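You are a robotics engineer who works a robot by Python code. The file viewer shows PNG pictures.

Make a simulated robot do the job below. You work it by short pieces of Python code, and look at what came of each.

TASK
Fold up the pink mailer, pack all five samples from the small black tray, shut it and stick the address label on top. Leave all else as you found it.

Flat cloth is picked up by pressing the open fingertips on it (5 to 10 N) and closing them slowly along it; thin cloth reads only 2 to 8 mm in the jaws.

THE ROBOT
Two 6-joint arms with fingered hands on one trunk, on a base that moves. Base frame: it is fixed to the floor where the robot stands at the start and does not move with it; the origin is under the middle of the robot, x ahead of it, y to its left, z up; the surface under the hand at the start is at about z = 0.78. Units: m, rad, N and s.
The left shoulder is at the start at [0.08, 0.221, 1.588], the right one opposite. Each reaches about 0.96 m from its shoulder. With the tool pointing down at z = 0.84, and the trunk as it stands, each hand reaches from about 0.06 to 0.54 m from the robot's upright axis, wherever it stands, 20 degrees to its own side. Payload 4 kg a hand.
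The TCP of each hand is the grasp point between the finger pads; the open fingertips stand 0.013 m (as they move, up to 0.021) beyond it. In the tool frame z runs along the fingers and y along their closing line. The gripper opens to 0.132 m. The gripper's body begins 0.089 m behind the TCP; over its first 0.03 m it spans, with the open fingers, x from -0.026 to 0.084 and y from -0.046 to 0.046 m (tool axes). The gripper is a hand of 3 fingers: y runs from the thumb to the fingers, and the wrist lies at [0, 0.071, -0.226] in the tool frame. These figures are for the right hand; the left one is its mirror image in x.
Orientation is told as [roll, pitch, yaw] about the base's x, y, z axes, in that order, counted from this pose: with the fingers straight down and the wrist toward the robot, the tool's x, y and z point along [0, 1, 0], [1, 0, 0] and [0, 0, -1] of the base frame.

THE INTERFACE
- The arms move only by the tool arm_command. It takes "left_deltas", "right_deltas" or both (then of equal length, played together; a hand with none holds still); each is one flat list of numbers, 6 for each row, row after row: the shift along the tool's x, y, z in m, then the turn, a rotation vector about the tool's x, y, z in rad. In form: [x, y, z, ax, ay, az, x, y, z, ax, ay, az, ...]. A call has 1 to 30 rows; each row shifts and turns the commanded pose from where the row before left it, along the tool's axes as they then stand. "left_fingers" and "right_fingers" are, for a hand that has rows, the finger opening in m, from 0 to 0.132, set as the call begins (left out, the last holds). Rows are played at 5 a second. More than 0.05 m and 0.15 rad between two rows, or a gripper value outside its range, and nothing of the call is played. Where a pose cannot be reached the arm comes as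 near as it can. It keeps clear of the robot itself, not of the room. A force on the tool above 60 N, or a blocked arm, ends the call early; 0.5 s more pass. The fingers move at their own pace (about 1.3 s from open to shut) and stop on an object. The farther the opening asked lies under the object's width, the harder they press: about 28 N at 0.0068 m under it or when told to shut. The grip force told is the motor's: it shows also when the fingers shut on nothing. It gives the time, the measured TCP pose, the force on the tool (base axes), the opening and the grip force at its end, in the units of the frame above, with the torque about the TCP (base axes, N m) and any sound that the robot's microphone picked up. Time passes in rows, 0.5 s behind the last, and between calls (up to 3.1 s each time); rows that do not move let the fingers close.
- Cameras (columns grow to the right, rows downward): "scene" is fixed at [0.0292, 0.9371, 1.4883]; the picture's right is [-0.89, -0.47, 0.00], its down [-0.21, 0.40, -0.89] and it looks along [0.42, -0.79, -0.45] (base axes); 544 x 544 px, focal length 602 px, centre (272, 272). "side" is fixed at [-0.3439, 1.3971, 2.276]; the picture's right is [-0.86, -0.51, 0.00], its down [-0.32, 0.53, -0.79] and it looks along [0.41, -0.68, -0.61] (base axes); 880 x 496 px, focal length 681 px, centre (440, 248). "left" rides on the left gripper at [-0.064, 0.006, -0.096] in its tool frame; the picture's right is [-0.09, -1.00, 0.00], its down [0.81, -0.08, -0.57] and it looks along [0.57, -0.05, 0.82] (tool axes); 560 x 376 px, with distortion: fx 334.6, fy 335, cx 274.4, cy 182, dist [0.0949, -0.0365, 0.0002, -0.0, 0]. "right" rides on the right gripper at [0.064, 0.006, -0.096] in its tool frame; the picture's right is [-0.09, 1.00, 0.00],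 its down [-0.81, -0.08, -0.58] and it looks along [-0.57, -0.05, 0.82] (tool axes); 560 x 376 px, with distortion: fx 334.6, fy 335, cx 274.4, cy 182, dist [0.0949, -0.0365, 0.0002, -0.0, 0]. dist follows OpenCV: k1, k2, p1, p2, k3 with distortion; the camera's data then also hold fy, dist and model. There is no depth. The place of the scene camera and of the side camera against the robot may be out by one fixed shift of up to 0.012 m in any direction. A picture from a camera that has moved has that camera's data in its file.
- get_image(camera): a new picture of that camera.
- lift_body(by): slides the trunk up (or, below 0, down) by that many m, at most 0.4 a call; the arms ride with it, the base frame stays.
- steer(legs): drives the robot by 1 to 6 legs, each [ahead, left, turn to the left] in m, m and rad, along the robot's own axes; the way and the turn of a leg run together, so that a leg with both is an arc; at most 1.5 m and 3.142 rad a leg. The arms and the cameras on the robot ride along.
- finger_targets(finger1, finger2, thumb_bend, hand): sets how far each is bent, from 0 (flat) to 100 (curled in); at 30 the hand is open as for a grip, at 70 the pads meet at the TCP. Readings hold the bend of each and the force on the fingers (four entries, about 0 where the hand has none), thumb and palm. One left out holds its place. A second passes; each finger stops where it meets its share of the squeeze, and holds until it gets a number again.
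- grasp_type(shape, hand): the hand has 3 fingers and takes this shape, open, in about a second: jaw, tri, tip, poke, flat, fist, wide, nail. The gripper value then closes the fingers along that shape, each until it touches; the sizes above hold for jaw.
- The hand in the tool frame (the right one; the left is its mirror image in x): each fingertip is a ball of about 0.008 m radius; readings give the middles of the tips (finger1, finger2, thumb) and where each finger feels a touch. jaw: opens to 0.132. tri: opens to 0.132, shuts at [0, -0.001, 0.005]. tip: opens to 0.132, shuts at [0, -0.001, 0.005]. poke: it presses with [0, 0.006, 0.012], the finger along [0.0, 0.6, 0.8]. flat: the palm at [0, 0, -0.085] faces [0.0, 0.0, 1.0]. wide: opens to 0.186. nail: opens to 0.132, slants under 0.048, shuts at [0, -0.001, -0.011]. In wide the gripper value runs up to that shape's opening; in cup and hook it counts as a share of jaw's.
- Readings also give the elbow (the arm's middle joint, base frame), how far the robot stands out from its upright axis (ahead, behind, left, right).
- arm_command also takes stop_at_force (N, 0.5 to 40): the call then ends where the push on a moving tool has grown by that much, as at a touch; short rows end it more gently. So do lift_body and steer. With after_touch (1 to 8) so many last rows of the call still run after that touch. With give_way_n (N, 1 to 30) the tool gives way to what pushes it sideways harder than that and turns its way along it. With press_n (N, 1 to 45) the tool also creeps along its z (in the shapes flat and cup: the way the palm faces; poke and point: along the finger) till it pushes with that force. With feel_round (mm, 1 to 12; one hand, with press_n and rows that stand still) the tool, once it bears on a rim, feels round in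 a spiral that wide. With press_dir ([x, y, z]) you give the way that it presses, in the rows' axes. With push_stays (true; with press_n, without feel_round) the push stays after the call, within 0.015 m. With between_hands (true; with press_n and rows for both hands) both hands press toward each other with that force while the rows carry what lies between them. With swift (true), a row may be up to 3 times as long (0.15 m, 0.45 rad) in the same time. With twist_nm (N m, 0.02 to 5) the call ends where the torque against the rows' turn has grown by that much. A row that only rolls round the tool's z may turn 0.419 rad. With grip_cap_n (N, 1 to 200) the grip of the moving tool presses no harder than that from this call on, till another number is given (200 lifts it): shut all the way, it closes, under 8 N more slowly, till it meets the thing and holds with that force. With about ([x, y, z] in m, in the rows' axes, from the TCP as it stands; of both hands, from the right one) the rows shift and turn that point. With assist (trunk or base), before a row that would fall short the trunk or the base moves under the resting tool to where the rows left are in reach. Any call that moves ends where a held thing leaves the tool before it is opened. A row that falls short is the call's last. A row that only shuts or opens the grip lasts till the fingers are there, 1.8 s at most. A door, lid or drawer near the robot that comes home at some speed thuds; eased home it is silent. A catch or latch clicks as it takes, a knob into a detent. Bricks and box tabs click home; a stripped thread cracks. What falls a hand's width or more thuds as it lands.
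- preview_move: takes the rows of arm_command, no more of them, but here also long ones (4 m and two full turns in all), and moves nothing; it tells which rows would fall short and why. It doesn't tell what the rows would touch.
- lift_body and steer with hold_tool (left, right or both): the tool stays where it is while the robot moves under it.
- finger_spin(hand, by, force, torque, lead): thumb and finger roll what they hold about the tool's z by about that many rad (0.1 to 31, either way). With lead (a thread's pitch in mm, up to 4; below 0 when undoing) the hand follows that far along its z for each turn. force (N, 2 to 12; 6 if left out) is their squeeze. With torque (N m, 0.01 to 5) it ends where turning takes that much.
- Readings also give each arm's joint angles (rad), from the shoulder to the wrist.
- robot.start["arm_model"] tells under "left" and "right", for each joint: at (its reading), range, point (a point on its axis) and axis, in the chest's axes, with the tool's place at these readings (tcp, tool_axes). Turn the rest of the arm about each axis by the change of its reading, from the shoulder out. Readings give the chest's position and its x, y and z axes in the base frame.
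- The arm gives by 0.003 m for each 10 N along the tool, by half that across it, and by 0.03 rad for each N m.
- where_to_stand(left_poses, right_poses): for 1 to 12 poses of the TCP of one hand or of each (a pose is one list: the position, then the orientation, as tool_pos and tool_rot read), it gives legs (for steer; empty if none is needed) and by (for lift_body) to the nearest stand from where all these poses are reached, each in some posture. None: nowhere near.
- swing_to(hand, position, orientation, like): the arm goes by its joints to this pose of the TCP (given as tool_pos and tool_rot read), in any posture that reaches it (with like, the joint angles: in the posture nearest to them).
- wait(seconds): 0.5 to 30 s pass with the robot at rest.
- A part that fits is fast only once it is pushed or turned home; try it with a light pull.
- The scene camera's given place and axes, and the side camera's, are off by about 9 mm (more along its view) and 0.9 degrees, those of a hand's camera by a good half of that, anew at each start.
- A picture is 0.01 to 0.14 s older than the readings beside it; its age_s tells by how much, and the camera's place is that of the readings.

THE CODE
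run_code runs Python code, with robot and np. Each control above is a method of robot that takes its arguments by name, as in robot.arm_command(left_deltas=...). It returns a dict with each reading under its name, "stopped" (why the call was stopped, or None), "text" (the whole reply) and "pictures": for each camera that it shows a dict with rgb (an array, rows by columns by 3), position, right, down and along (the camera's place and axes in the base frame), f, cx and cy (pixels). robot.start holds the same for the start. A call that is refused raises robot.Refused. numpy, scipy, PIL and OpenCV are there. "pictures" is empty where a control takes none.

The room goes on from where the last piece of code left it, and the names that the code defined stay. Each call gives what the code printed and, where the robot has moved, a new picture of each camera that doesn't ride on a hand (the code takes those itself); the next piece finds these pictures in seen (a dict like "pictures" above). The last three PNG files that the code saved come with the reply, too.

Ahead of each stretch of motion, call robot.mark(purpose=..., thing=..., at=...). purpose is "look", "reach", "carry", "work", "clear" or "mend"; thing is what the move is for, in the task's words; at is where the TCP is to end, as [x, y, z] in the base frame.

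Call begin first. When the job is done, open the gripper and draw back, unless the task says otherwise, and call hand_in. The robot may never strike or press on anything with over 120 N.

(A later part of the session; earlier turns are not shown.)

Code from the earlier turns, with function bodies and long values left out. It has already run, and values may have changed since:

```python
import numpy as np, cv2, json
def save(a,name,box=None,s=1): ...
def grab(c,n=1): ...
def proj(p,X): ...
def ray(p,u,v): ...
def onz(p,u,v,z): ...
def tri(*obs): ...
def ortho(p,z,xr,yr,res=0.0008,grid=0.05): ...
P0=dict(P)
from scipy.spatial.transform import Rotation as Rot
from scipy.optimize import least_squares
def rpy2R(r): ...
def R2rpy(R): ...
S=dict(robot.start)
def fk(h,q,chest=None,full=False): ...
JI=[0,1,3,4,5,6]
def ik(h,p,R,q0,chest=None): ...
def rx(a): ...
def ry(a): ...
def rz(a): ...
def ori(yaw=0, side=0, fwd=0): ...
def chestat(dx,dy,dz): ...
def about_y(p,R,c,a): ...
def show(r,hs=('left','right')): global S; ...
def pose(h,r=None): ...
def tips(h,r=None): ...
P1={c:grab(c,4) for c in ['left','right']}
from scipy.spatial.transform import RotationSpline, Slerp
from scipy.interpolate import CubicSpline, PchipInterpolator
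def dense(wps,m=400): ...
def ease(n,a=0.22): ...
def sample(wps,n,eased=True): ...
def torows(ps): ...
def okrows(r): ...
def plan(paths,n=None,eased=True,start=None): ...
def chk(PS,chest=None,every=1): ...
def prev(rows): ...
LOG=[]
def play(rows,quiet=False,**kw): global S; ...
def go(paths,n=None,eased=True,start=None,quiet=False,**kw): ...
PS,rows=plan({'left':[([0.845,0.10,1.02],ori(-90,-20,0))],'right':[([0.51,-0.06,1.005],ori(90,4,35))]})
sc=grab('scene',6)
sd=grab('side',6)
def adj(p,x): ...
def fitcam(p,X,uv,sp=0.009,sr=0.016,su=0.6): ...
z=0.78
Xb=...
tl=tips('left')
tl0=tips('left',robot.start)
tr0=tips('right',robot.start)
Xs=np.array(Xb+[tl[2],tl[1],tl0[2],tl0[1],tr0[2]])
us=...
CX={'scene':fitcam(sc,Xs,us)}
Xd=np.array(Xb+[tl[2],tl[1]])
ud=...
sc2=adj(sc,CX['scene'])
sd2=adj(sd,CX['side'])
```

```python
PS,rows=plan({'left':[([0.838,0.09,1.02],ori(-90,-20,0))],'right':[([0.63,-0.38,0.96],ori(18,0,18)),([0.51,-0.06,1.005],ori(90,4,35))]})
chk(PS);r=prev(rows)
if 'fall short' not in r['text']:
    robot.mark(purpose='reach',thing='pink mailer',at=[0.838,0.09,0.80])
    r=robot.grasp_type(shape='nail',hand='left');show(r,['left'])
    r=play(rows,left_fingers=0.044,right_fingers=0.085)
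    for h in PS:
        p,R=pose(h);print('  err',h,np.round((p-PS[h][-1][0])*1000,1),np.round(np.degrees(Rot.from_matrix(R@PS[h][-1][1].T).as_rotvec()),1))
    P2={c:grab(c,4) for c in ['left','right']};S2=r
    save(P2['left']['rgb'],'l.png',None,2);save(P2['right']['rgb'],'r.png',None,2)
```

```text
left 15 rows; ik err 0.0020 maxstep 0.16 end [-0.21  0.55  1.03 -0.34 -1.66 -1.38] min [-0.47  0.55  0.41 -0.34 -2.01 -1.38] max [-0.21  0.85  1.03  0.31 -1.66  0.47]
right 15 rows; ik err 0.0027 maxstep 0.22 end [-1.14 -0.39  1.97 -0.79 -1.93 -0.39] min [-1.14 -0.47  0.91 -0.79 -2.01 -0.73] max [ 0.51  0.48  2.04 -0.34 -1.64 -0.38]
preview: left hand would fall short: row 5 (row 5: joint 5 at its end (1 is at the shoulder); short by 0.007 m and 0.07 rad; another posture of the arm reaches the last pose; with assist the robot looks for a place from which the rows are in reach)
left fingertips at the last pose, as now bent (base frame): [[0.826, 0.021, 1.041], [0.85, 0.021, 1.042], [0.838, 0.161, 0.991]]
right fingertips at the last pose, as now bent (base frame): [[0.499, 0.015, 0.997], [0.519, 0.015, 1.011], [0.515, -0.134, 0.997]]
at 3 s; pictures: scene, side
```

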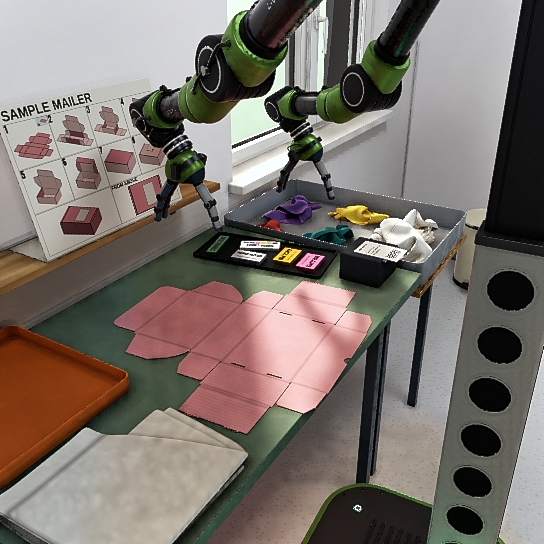

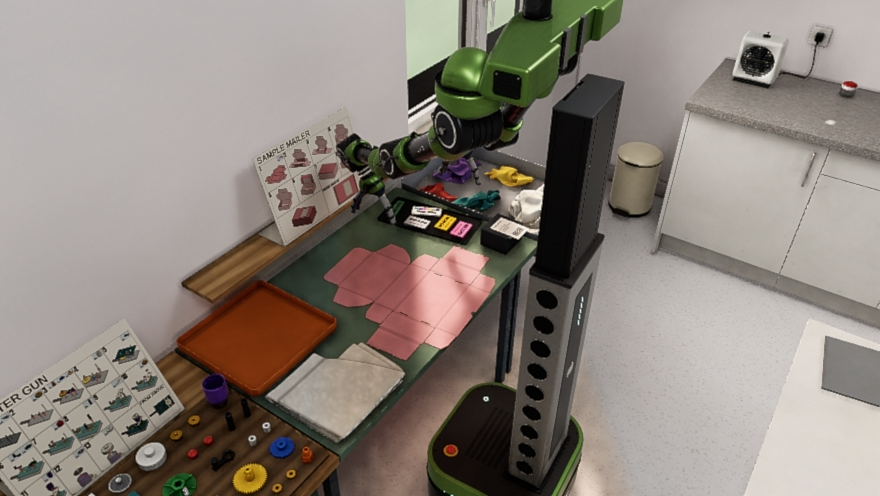

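```python
PS,rows=plan({'left':[([0.79,0.0,1.005],ori(-35,-6,10)),([0.838,0.09,1.02],ori(-90,-20,0))],'right':[([0.63,-0.38,0.96],ori(18,0,18)),([0.51,-0.06,1.005],ori(90,4,35))]})
chk(PS);r=prev(rows)
def errs(PS):
    for h in PS:
        p,R=pose(h);print('  err',h,np.round((p-PS[h][-1][0])*1000,1),np.round(np.degrees(Rot.from_matrix(R@PS[h][-1][1].T).as_rotvec()),1))
if 'would fall short' not in r['text']:
    robot.mark(purpose='reach',thing='pink mailer',at=[0.838,0.09,0.80])
    r=robot.grasp_type(shape='nail',hand='left');show(r,['left'])
    r=play(rows,left_fingers=0.044,right_fingers=0.085);errs(PS)
    P2={c:grab(c,4) for c in ['left','right']};S2=r
    save(P2['left']['rgb'],'l.png',None,2);save(P2['right']['rgb'],'r.png',None,2)
```

```text
left 15 rows; ik err 0.0019 maxstep 0.16 end [-0.21  0.55  1.03 -0.34 -1.66 -1.38] min [-0.47  0.53  0.41 -0.34 -2.01 -1.38] max [-0.21  0.85  1.05  0.31 -1.66  0.47]
right 15 rows; ik err 0.0027 maxstep 0.22 end [-1.14 -0.39  1.97 -0.79 -1.93 -0.39] min [-1.14 -0.47  0.91 -0.79 -2.01 -0.73] max [ 0.51  0.48  2.04 -0.34 -1.64 -0.38]
preview: every row is in reach
left fingertips at the last pose, as now bent (base frame): [[0.826, 0.021, 1.041], [0.85, 0.021, 1.041], [0.838, 0.161, 0.991]]
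right fingertips at the last pose, as now bent (base frame): [[0.499, 0.015, 0.997], [0.519, 0.015, 1.011], [0.515, -0.134, 0.997]]
t 3.7 stopped None
left pos [0.7649, -0.0575, 1.0022] rot [0.1 0.2 0.1] F [0.1, -0.1, 0.3] T [-0.01, 0.01, -0.02] open 0.1319 grip 0.0
    ff [0.0, 0.0, 0.0, 0.0, 0.0, 0.0] bend [30.0, 30.0, 30.0] tips [[-0.0118, 0.0733, 0.0051], [0.0122, 0.0741, 0.005], [-0.001, -0.075, 0.0038]] q [-0.466, 0.813, 0.0, 0.492, 0.312, -1.93, 0.482]
t 5.7 stopped None
left pos [0.7831, -0.0198, 1.002] rot [  0.4  -8.  -23.1] F [-0.1, 0.1, 0.9] T [-0.02, -0.03, -0.01] open 0.0284 grip 0.1
    ff [0.0, 0.0, 0.1, 0.0, 0.0, 0.0] bend [70.0, 70.0, 48.0] tips [[-0.0126, 0.0198, -0.0138], [0.0123, 0.0195, -0.0127], [0.0003, -0.0172, -0.0158]] q [-0.449, 0.654, 0.0, 0.805, 0.019, -2.014, 0.049]
right pos [0.6218, -0.359, 0.9606] rot [ -7.8 -19.3  23.1] F [-0.8, 0.1, -0.1] T [-0.03, 0.01, -0.01] open 0.0855 grip 0.1
    ff [0.0, 0.0, 0.0, 0.0, 0.0, 0.0] bend [45.0, 45.0, 44.0] tips [[0.0118, 0.0493, 0.0045], [-0.0123, 0.0502, 0.0055], [0.0001, -0.0507, 0.0036]] q [0.342, -0.112, 0.0, 1.752, -0.335, -1.827, -0.731]
  > left hand out of reach, approached as far as the arm can: row 5 (row 5: joint 5 at its end (1 is at the shoulder); short by 0.007 m and 0.07 rad)
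  > left joints allow a turn about the tool's z of: [2.967, -2.967]
  > right joints allow a turn about the tool's z of: [3.84, -2.094]
  err left [ -54.9 -109.8  -18. ] [10.8  6.6 66.7]
  err right [ 111.8 -299.   -44.4] [ 29.   15.  -62.1]
at 6 s; pictures: scene, side, l.png, r.png
```

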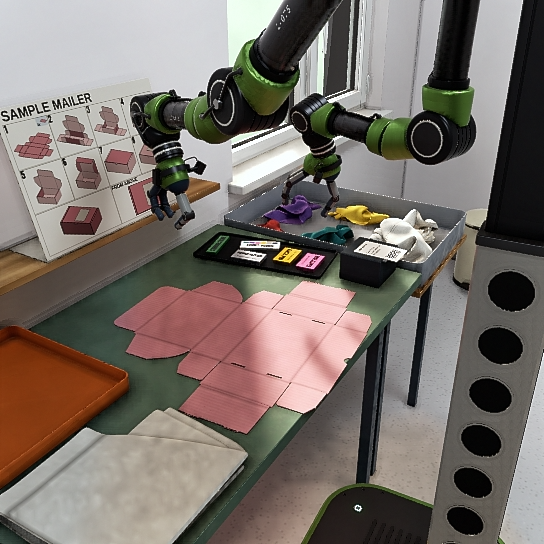

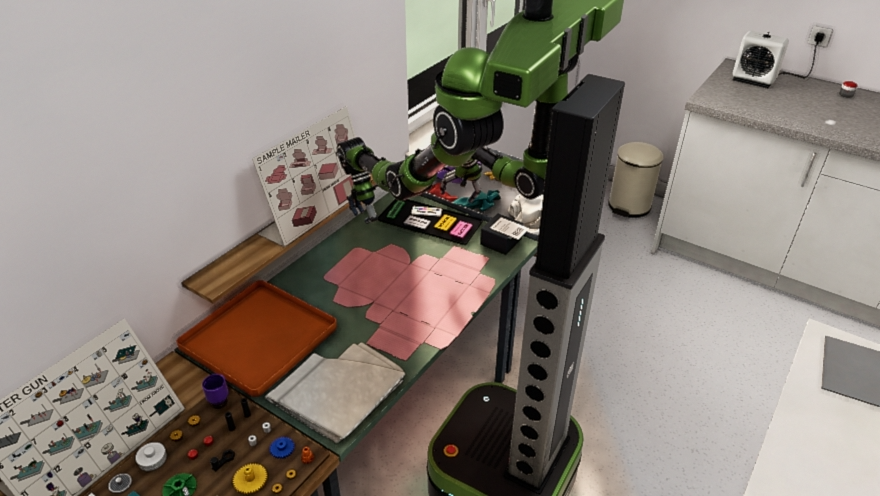

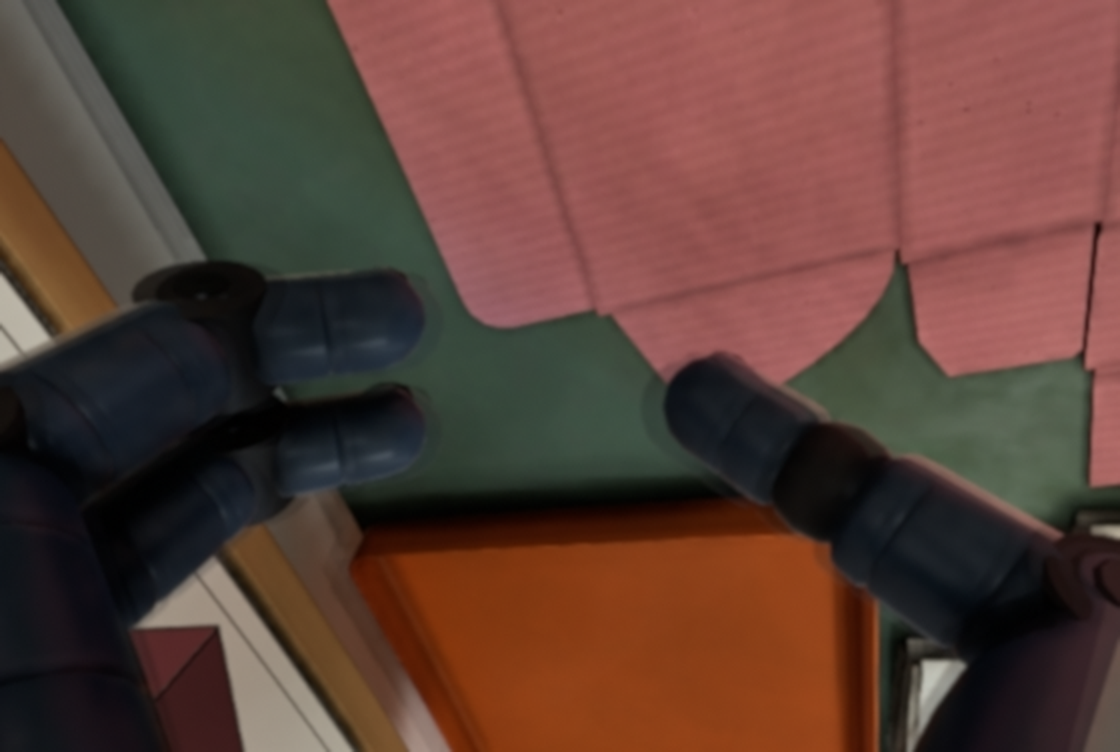

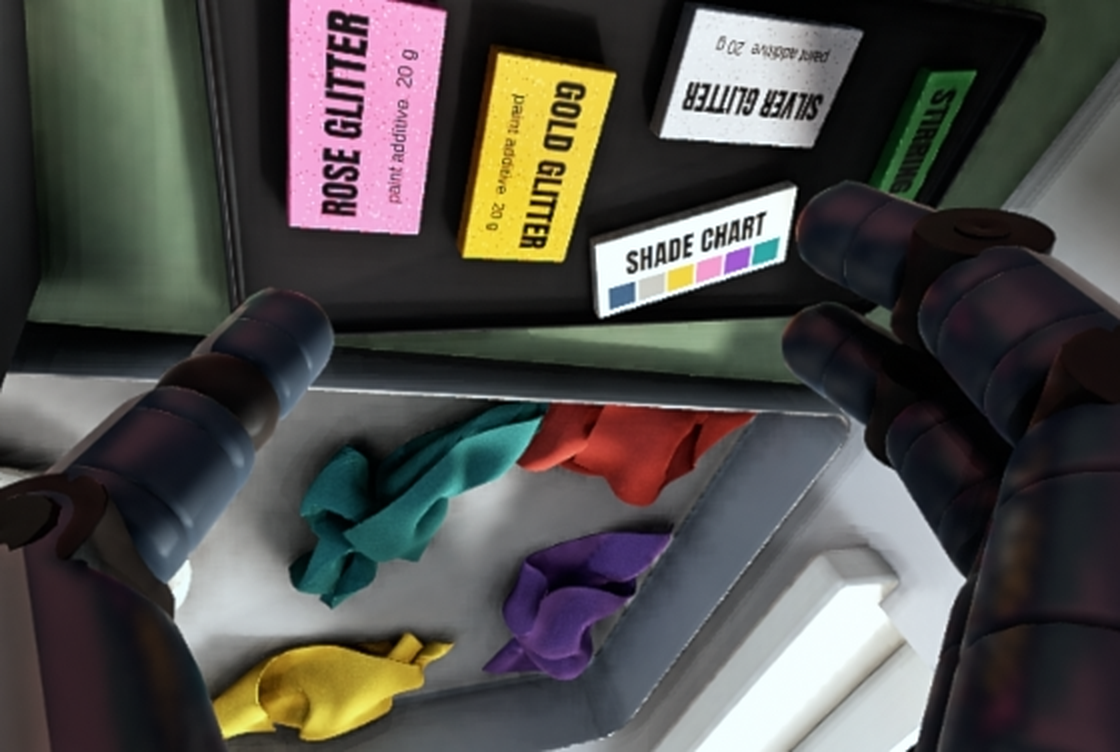

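```python
r=robot.get_image(camera='left');print(r['text'])
P2={c:grab(c,3) for c in ['left','right','scene']}
save(P2['scene']['rgb'],'a.png',(130,140,220,240),10)
save(P2['left']['rgb'],'l.png',(40,100,560,340),2.8)
```

```text
taken
at 6 s; pictures: a.png, l.png
```

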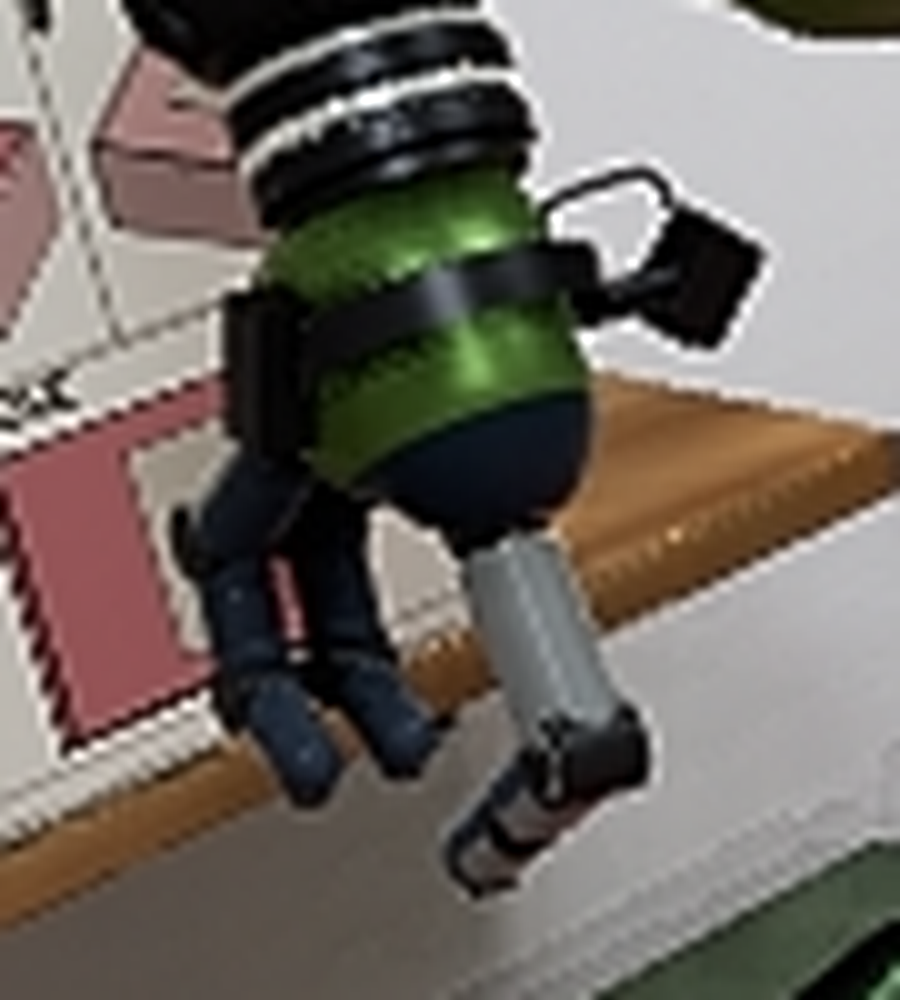

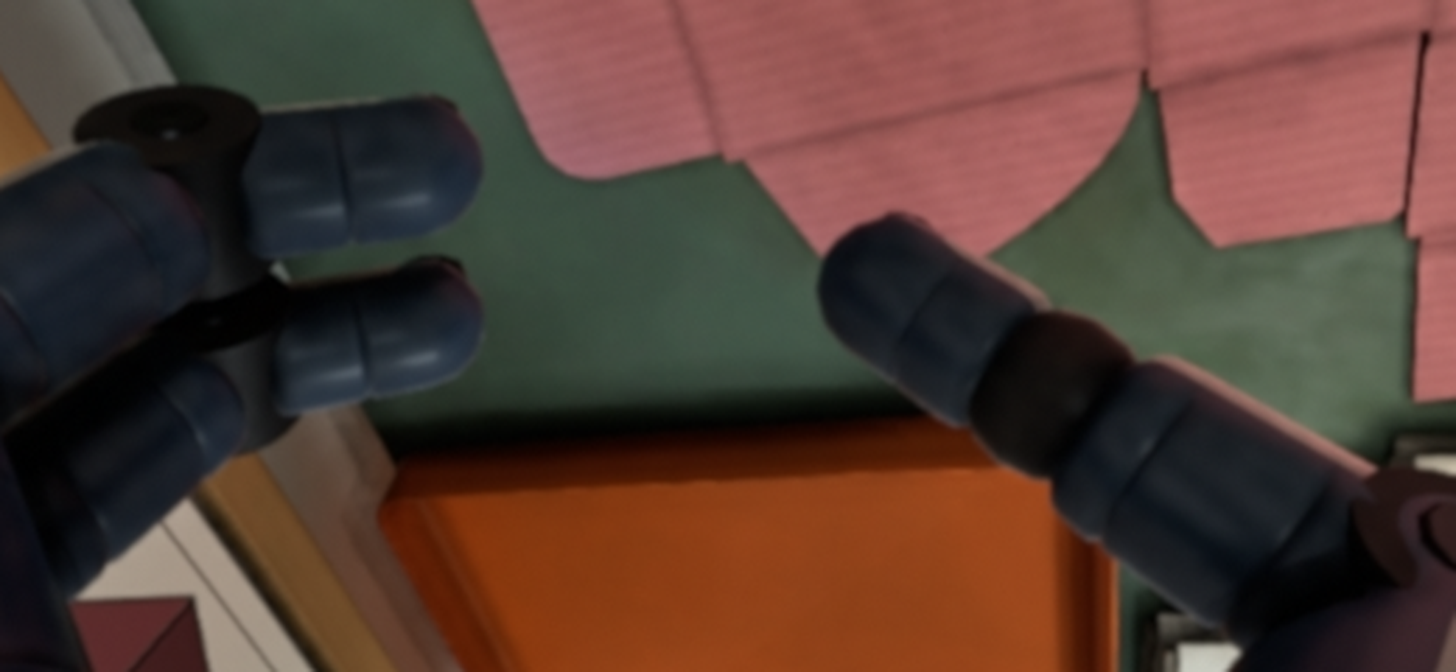

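```python
CAMT={'left':dict(position=np.array([-0.064,0.006,-0.096])),'right':dict(position=np.array([0.064,0.006,-0.096]))}
for h in ['left','right']:
    p,R=pose(h,robot.start);c=robot.start['pictures'].get(h) or P0[h]
    CAMT[h]=dict(P0[h]);CAMT[h].pop('rgb')
    CAMT[h]['position']=R.T@(P0[h]['position']-p)
    for k in ['right','down','along']: CAMT[h][k]=R.T@P0[h][k]
    print({k:np.round(v,4) for k,v in CAMT[h].items()})
def toolof(pic,h):
    A=np.array([pic[k] for k in ['right','down','along']]).T;B=np.array([CAMT[h][k] for k in ['right','down','along']]).T
    U,_,Vt=np.linalg.svd(A@B.T);R=U@Vt;return pic['position']-R@CAMT[h]['position'],R
def handcam(pic,h,x):
    p,R=toolof(pic,h);c=adj(CAMT[h],x);q=dict(pic)
    q['position']=p+R@c['position']
    for k in ['right','down','along']: q[k]=R@c[k]
    return q
# blank points seen in the left camera (pixels in 2x pictures)
obsL=[(P0['left'],{'LB':(470,357),'LF':(735,374),'Ln':(332,338),'LIb':(476,547),'LIf':(673,555),'Ls':(562,357),'LEb':(466,449)}),
      (P1['left'],{'LB':(805,383),'LF':(1073,400),'Ln':(675,363),'LIb':(750,567),'Wf':(474,439),'Lc':(420,340),'LEb':(768,470),'Wr':(434,349)}),
      (P2['left'],{'LB':(1099,224),'Ln':(897,248),'Lc':(595,310),'Wr':(611,316),'LEb':(1082,355)})]
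names=sorted({k for _,o in obsL for k in o})
tipsL=[(np.array([0.0003,-0.0261,-0.0150]),None)]
X0={}
for pic,o in obsL:
    for k,uv in o.items(): X0.setdefault(k,onz(pic,uv[0]/2,uv[1]/2,0.782)[:2])
T0=np.array(robot.start['left_fingertips'])
def res(v):
    x=v[:6];zz=v[6];out=[x[:3]/0.005,x[3:]/0.009,[(zz-0.782)/0.003]]
    for pic,o in obsL:
        c=handcam(pic,'left',x)
        for k,uv in o.items():
            i=names.index(k);out.append((proj(c,[v[7+2*i],v[8+2*i],zz])-np.array(uv)/2)/1.0)
    c=adj(CAMT['left'],x)
    out.append((proj(c,T0[2])-[471,186])/2);out.append((proj(c,T0[0])-[54,121])/3);out.append((proj(c,T0[1])-[73,180])/3)
    return np.concatenate(out)
rr=least_squares(res,np.r_[np.zeros(6),0.782,np.concatenate([X0[k] for k in names])])
CX['left']=rr.x[:6];print(np.round(rr.x[:7],4),np.round(rr.fun,1))
print({k:np.round(rr.x[7+2*i:9+2*i],4) for i,k in enumerate(names)})
c=adj(CAMT['left'],CX['left'])
def onx(c,u,v,x):
    d=ray(c,u,v);return np.round(c['position']+d*(x-c['position'][0])/d[0],4)
Z=lambda u,v:(40+u/2.8,100+v/2.8)
print('thumb tip',onx(c,*Z(880,285),0),'dip',onx(c,*Z(1050,393),0),'pip',onx(c,*Z(1450,520),-0.012))
print('f1 tip',onx(c,*Z(415,168),-0.0123),'dip',onx(c,*Z(168,122),-0.022),'f2 tip',onx(c,*Z(428,325),0.0123),'dip',onx(c,*Z(210,320),0.002))
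print('nail f2',onx(c,*Z(460,262),0.008),'nail f1',onx(c,*Z(455,100),-0.016),'nail th',onx(c,*Z(890,214),-0.004))
```

```text
Traceback (most recent call last):
  File "code14", line 8, in <module>
    print({k:np.round(v,4) for k,v in CAMT[h].items()})
             ~~~~~~~~^^^^^
numpy._core._exceptions._UFuncNoLoopError: ufunc 'multiply' did not contain a loop with signature matching types (dtype('<U6'), dtype('float64')) -> None
at 6 s; pictures: none, as the robot has not moved
```

```python
for h in ['left','right']:
    p,R=pose(h,robot.start)
    CAMT[h]=dict(P0[h]);CAMT[h].pop('rgb')
    CAMT[h]['position']=R.T@(P0[h]['position']-p)
    for k in ['right','down','along']: CAMT[h][k]=R.T@P0[h][k]
    print({k:np.round(CAMT[h][k],4) for k in ['position','right','down','along']})
def toolof(pic,h):
    A=np.array([pic[k] for k in ['right','down','along']]).T;B=np.array([CAMT[h][k] for k in ['right','down','along']]).T
    U,_,Vt=np.linalg.svd(A@B.T);R=U@Vt;return pic['position']-R@CAMT[h]['position'],R
def handcam(pic,h,x=None):
    x=CX.get(h,np.zeros(6)) if x is None else x
    p,R=toolof(pic,h);c=adj(CAMT[h],x);q=dict(pic)
    q['position']=p+R@c['position']
    for k in ['right','down','along']: q[k]=R@c[k]
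    return q
obsL=[(P0['left'],{'LB':(470,357),'LF':(735,374),'Ln':(332,338),'LIb':(476,547),'LIf':(673,555),'LEb':(466,449)}),
      (P1['left'],{'LB':(805,383),'LF':(1073,400),'Ln':(675,363),'LIb':(750,567),'Wf':(474,439),'Lc':(420,340),'LEb':(768,470),'Wr':(434,349)}),
      (P2['left'],{'LB':(1099,224),'Ln':(897,248),'Lc':(595,310),'Wr':(611,316),'LEb':(1082,355)})]
names=sorted({k for _,o in obsL for k in o})
X0={}
for pic,o in obsL:
    for k,uv in o.items(): X0.setdefault(k,onz(pic,uv[0]/2,uv[1]/2,0.782)[:2])
T0=np.array(robot.start['left_fingertips'])
def res(v):
    x=v[:6];zz=v[6];out=[x[:3]/0.005,x[3:]/0.009,[(zz-0.782)/0.003]]
    for pic,o in obsL:
        c=handcam(pic,'left',x)
        for k,uv in o.items():
            i=names.index(k);out.append((proj(c,[v[7+2*i],v[8+2*i],zz])-np.array(uv)/2)/1.0)
    c=adj(CAMT['left'],x)
    out.append((proj(c,T0[2])-[471,186])/2);out.append((proj(c,T0[0])-[54,121])/3);out.append((proj(c,T0[1])-[73,180])/3)
    return np.concatenate(out)
rr=least_squares(res,np.r_[np.zeros(6),0.782,np.concatenate([X0[k] for k in names])])
CX['left']=rr.x[:6];print(np.round(rr.x[:7],4),np.round(rr.fun,1))
print({k:np.round(rr.x[7+2*i:9+2*i],4) for i,k in enumerate(names)})
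c=adj(CAMT['left'],CX['left'])
def onx(c,u,v,x):
    d=ray(c,u,v);return np.round(c['position']+d*(x-c['position'][0])/d[0],4)
Z=lambda u,v:(40+u/2.8,100+v/2.8)
print('thumb tip',onx(c,*Z(880,285),0),'dip',onx(c,*Z(1050,393),0),'pip',onx(c,*Z(1450,520),-0.012))
print('f1 tip',onx(c,*Z(415,168),-0.0123),'dip',onx(c,*Z(168,122),-0.022),'f2 tip',onx(c,*Z(428,325),0.0123),'dip',onx(c,*Z(210,320),0.002))
print('nail f2',onx(c,*Z(460,262),0.008),'nail f1',onx(c,*Z(455,100),-0.016),'nail th',onx(c,*Z(890,214),-0.004))
```

```text
{'position': array([-0.0643,  0.0045, -0.0983]), 'right': array([-0.0913, -0.9958,  0.0016]), 'down': array([ 0.8153, -0.0757, -0.5741]), 'along': array([ 0.5717, -0.0512,  0.8189])}
{'position': array([ 0.0637,  0.0056, -0.0969]), 'right': array([-9.280e-02,  9.956e-01, -4.000e-04]), 'down': array([-0.8134, -0.076 , -0.5767]), 'along': array([-0.5743, -0.0533,  0.817 ])}
[-0.0036  0.0009 -0.0027  0.0022 -0.0036 -0.0059  0.7803] [-0.7  0.2 -0.5  0.2 -0.4 -0.7 -0.6 -0.   0.6 -0.3  0.4 -0.7 -0.7  0.6
  0.8  0.   0.  -0.2  0.1  0.3 -0.4  0.3 -0.3  0.8 -0.6 -0.6 -1.   0.
 -0.   0.  -0.3  1.2 -0.2 -0.1 -0.2 -0.2 -0.1  0.3  1.2  0.1  0.2  0.2
  0.1 -0.6  0.3 -0.1 -0.5  0.2  0.1 -0.8  0.2]
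{'LB': array([0.5933, 0.1001]), 'LEb': array([0.5937, 0.1717]), 'LF': array([0.4363, 0.097 ]), 'LIb': array([0.5825, 0.2667]), 'LIf': array([0.4401, 0.2599]), 'Lc': array([0.822 , 0.0919]), 'Ln': array([0.6722, 0.0928]), 'Wf': array([0.7886, 0.1646]), 'Wr': array([0.8142, 0.0974])}
thumb tip [ 0.     -0.0286 -0.011 ] dip [ 0.     -0.0434 -0.0276] pip [-0.012  -0.062  -0.0512]
f1 tip [-0.0123  0.0264 -0.0127] dip [-0.022   0.0455 -0.0238] f2 tip [ 0.0123  0.0264 -0.0103] dip [ 0.002   0.046  -0.0234]
nail f2 [ 0.008   0.0237 -0.0024] nail f1 [-0.016   0.0236 -0.0032] nail th [-0.004  -0.0309 -0.0011]
at 6 s; pictures: none, as the robot has not moved
```

```python
CAMT['left']['position']=np.array([-0.064,0.006,-0.096]);CAMT['right']['position']=np.array([0.064,0.006,-0.096])
rr=least_squares(res,rr.x);CX['left']=rr.x[:6];print(np.round(rr.x[:7],4))
print({k:np.round(rr.x[7+2*i:9+2*i],4) for i,k in enumerate(names)})
def cpose(h):
    return toolof(robot.get_image(camera=h)['pictures'][h],h)
for h in ['left','right']:
    p,R=cpose(h);print(h,p,R2rpy(R),S[h+'_tool_pos'],S[h+'_tool_rot'],fk(h,S[h+'_joint angles'])[0])
def safe(rows):
    r=robot.preview_move(**{h+'_deltas':[float(x) for x in v[:30].ravel()] for h,v in rows.items()})
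    ok='every row is in reach' in r['text']
    if not ok: print('preview:',r['text'][:700])
    return ok
PS,rows=plan({'left':[([0.775,0.06,0.965],ori(-52,-10,10)),([0.762,0.158,0.92],ori(-90,-20,0))],'right':[([0.56,-0.2,0.955],ori(58,2,29)),([0.51,-0.06,0.925],ori(90,4,35))]})
chk(PS)
if safe(rows):
    robot.mark(purpose='reach',thing='pink mailer',at=[0.762,0.158,0.82])
    r=play(rows);errs(PS)
    P3={c:grab(c,3) for c in ['left','right']};S3=r
    save(P3['left']['rgb'],'l.png',None,2);save(P3['right']['rgb'],'r.png',None,2)
    for h in ['left','right']:
        p,R=cpose(h);print(h,p,R2rpy(R),S[h+'_tool_pos'],S[h+'_tool_rot'],fk(h,S[h+'_joint angles'])[0])
```

```text
[-3.90e-03 -7.00e-04 -4.70e-03  1.10e-03 -2.60e-03 -6.00e-03  7.82e-01]
{'LB': array([0.592 , 0.1004]), 'LEb': array([0.5924, 0.1721]), 'LF': array([0.435 , 0.0971]), 'LIb': array([0.5812, 0.2674]), 'LIf': array([0.4386, 0.2605]), 'Lc': array([0.8208, 0.0924]), 'Ln': array([0.6709, 0.0932]), 'Wf': array([0.7874, 0.1651]), 'Wr': array([0.813, 0.098])}
left [ 0.78172443 -0.01950399  1.00424973] [ 0.00885041 -0.13767659 -0.40145333] [0.7831, -0.0198, 1.002] [0.007, -0.14, -0.404] [ 0.78052427 -0.01829167  1.00318749]
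right [ 0.62159069 -0.36017396  0.96227845] [-0.13301959 -0.33487784  0.40188316] [0.6218, -0.359, 0.9606] [-0.136, -0.336, 0.403] [ 0.61900261 -0.35837346  0.96174532]
left 10 rows; ik err 0.0000 maxstep 0.18 end [-0.11  0.32  1.11 -0.35 -1.48 -1.42] min [-0.45  0.32  0.77 -0.36 -2.   -1.42] max [-0.11  0.67  1.13  0.02 -1.48  0.05]
right 10 rows; ik err 0.0000 maxstep 0.22 end [-1.14 -0.35  1.71 -0.75 -1.77 -0.22] min [-1.14 -0.45  1.71 -0.75 -1.83 -0.73] max [ 0.34 -0.1   1.95 -0.33 -1.61 -0.22]
t 9.2 stopped None
left pos [0.7612, 0.1588, 0.9198] rot [  0.  -20.1 -90. ] F [-0.7, 0.1, 0.8] T [-0.02, -0.02, -0.01] open 0.0437 grip 0.0
    ff [0.1, 0.0, 0.0, 0.0, 0.0, 0.0] bend [61.0, 61.0, 48.0] tips [[-0.0123, 0.0291, -0.0112], [0.0123, 0.0289, -0.0112], [-0.0002, -0.0302, -0.0121]] q [-0.11, 0.304, 0.0, 1.134, -0.349, -1.482, -1.422]
right pos [0.5093, -0.0615, 0.9269] rot [-35.1  -3.4  92.1] F [0.5, 0.6, -0.5] T [0.0, 0.01, -0.02] open 0.0855 grip 0.0
    ff [0.0, 0.0, 0.1, 0.0, 0.0, 0.0] bend [44.0, 44.0, 44.0] tips [[0.0118, 0.0493, 0.0045], [-0.0123, 0.0502, 0.0055], [0.0001, -0.0507, 0.0036]] q [-1.152, -0.349, 0.0, 1.712, -0.744, -1.778, -0.208]
  > left joints allow a turn about the tool's z of: [1.396, -4.712]
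  > right joints allow a turn about the tool's z of: [3.491, -2.618]
  err left [-0.8  0.8 -0.2] [-0.1 -0.   0. ]
  err right [-0.7 -1.5  1.9] [ 0.1  0.  -0.2]
left [0.76002378 0.15999592 0.92224927] [ 1.44832561e-03 -3.46279949e-01 -1.56763245e+00] [0.7612, 0.1588, 0.9198] [0.0, -0.351, -1.57] [0.75836753 0.1591313  0.92352845]
right [ 0.50797801 -0.06129864  0.92657067] [-0.61163144 -0.05928972  1.60622883] [0.5093, -0.0615, 0.9269] [-0.612, -0.059, 1.607] [ 0.5063548  -0.06052461  0.92805073]
at 9 s; pictures: scene, side, l.png, r.png
```

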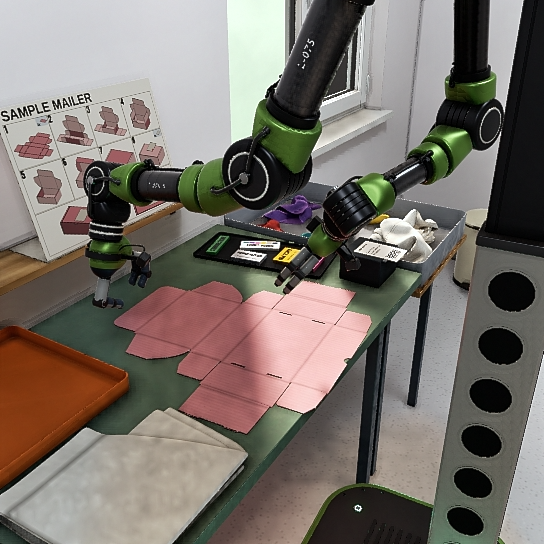

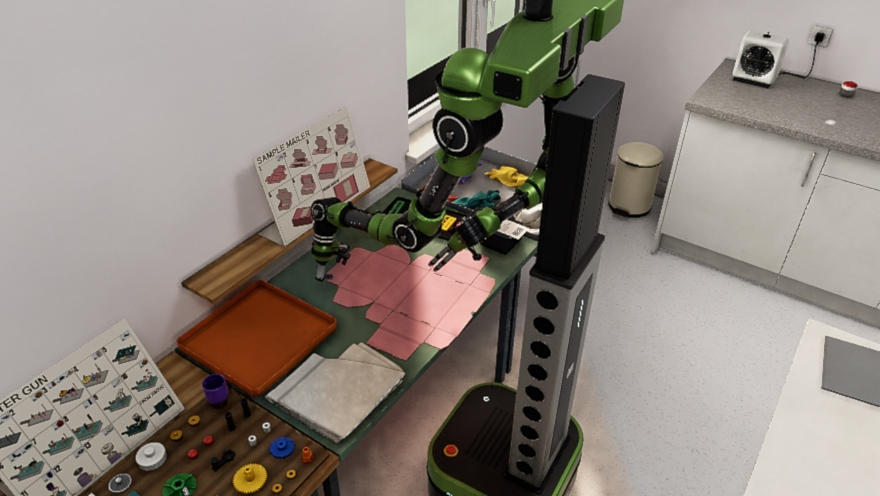

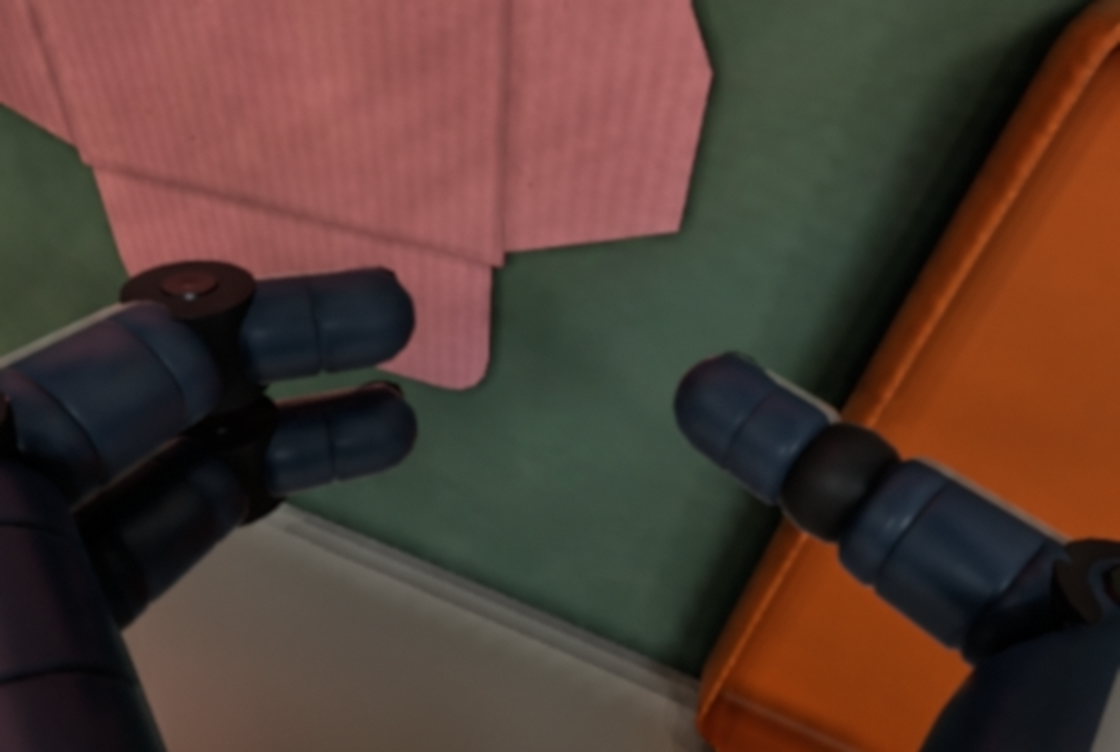

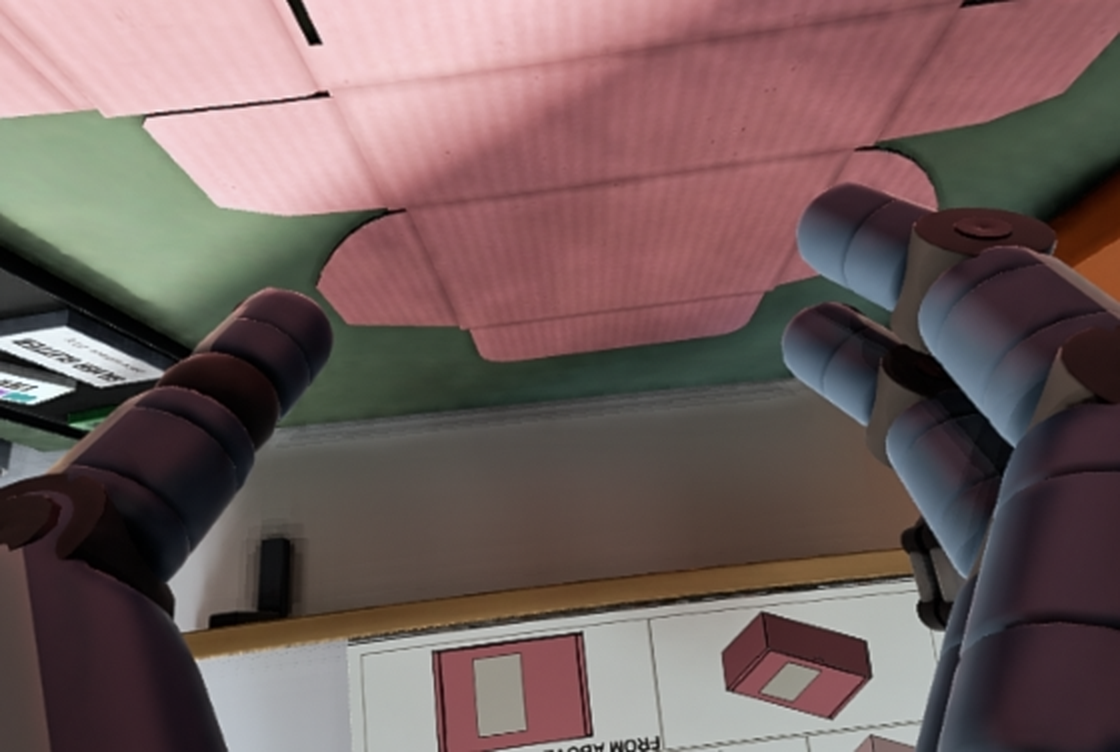

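```python
robot.mark(purpose='reach',thing='pink mailer',at=[0.51,-0.06,0.795])
r=robot.lift_body(by=-0.115);show(r)
print(tips('left'),tips('right'))
P4={c:grab(c,3) for c in ['left','right']};S4=r
def tdir(h,v): return [float(x) for x in pose(h)[1].T@np.array(v,float)]
def line(h,v,n): return {h:np.tile(np.r_[np.array(tdir(h,v))/n,0,0,0],(n,1))}
r=play(line('right',[0,0,-0.025],6),stop_at_force=3)
print(tips('right'))
```

```text
t 11.2 stopped None
left pos [0.7588, 0.1588, 0.806] rot [ -0.1 -20.1 -90. ] F [0.0, 1.1, 0.1] T [-0.04, 0.03, -0.01] open 0.0437 grip 0.1
    ff [0.1, 0.0, 0.0, 0.1, 0.1, 0.0] bend [61.0, 61.0, 48.0] tips [[-0.0123, 0.0291, -0.0112], [0.0123, 0.0289, -0.0112], [-0.0002, -0.0302, -0.0121]] q [-0.11, 0.3, 0.0, 1.136, -0.349, -1.482, -1.422]
right pos [0.508, -0.0615, 0.8118] rot [-35.1  -3.4  92.1] F [-0.6, -0.2, 0.1] T [0.03, -0.03, -0.02] open 0.0855 grip 0.0
    ff [0.0, 0.1, 0.0, 0.0, 0.0, 0.0] bend [44.0, 44.0, 44.0] tips [[0.0118, 0.0493, 0.0045], [-0.0123, 0.0502, 0.0055], [0.0001, -0.0507, 0.0036]] q [-1.152, -0.349, 0.0, 1.712, -0.744, -1.778, -0.208]
[[0.7465299  0.13531967 0.82653433]
 [0.77112974 0.13551861 0.82644246]
 [0.7585862  0.19131902 0.80697856]] [[ 0.49912793 -0.01195752  0.8042628 ]
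 [ 0.51941028 -0.01109254  0.81732028]
 [ 0.51181059 -0.1118297   0.80581161]]
t 12.7 stopped stopped in row 5 (right hand): the force on the tool changed by as much as was asked; the commanded pose now lies on the row's line, as far along as the tool got
right pos [0.5091, -0.061, 0.8003] rot [-35.   -3.3  92.1] F [0.5, 0.2, 0.4] T [-0.01, 0.01, 0.01] open 0.0855 grip 0.1
    ff [0.0, 0.0, 0.0, 0.0, 0.0, 0.0] bend [44.0, 44.0, 44.0] tips [[0.0118, 0.0493, 0.0045], [-0.0123, 0.0502, 0.0055], [-0.0001, -0.052, 0.0045]] q [-1.15, -0.34, 0.0, 1.672, -0.738, -1.754, -0.188]
  > right joints allow a turn about the tool's z of: [3.491, -2.618]
  > stopped in row 5 (right hand): the force on the tool changed by as much as was asked; the commanded pose now lies on the row's line, as far along as the tool got
[[ 0.50021776 -0.01146587  0.79272004]
 [ 0.52051261 -0.01058619  0.80575711]
 [ 0.51363315 -0.11257194  0.79366332]]
at 13 s; pictures: scene, side
```

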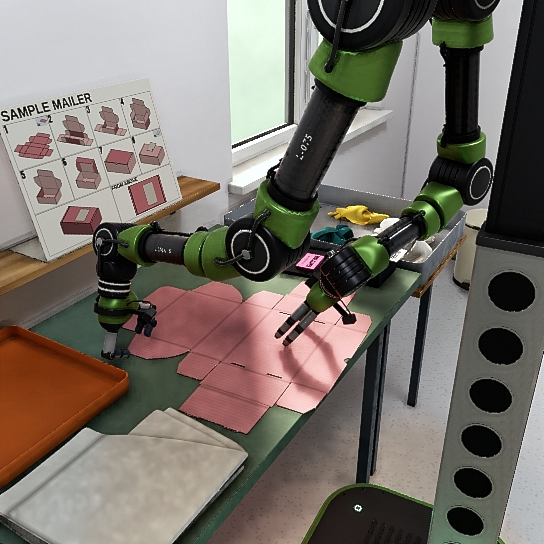

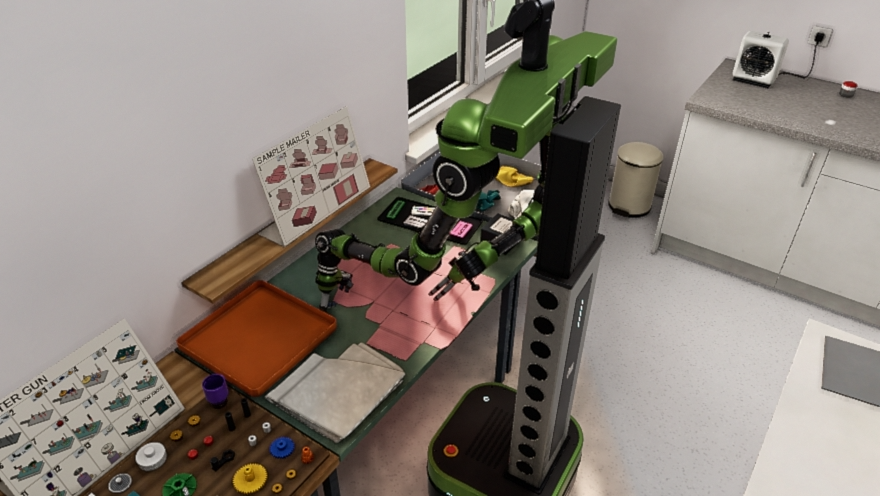

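```python
robot.mark(purpose='work',thing='pink mailer',at=[0.509,-0.061,0.797])
r=play({'right':np.zeros((4,6))},press_n=15,press_dir=tdir('right',[0,0,-1]),push_stays=True)
print(tips('right'))
pl=grab('left',3);c=handcam(pl,'left')
save(pl['rgb'],'l.png',None,2)
save(ortho(c,0.782,(0.68,0.9),(0.04,0.26),res=0.00025,grid=0.02),'b.png')
save(grab('right',2)['rgb'],'r.png',None,2)
```

```text
t 13.9 stopped None
right pos [0.5089, -0.06, 0.7996] rot [-35.4  -3.6  91.9] F [0.8, -3.0, 16.2] T [0.12, 0.02, 0.06] open 0.0847 grip 0.0
    ff [9.9, 0.0, 0.0, 0.1, 6.4, 0.0] bend [45.0, 44.0, 44.0] tips [[0.0118, 0.0493, 0.0045], [-0.0123, 0.0502, 0.0055], [-0.0001, -0.052, 0.0045]] q [-1.154, -0.337, 0.0, 1.665, -0.74, -1.752, -0.178]
  > right_touch: [[0.0159, 0.0515, 0.0141], -, [0.0051, -0.0577, 0.0138]]
  > right joints allow a turn about the tool's z of: [6.283, -4.363]
[[ 0.5002279  -0.01039744  0.79222702]
 [ 0.52044935 -0.00965406  0.80538606]
 [ 0.51329904 -0.11155179  0.79272091]]
at 14 s; pictures: scene, side, l.png, b.png, r.png
```

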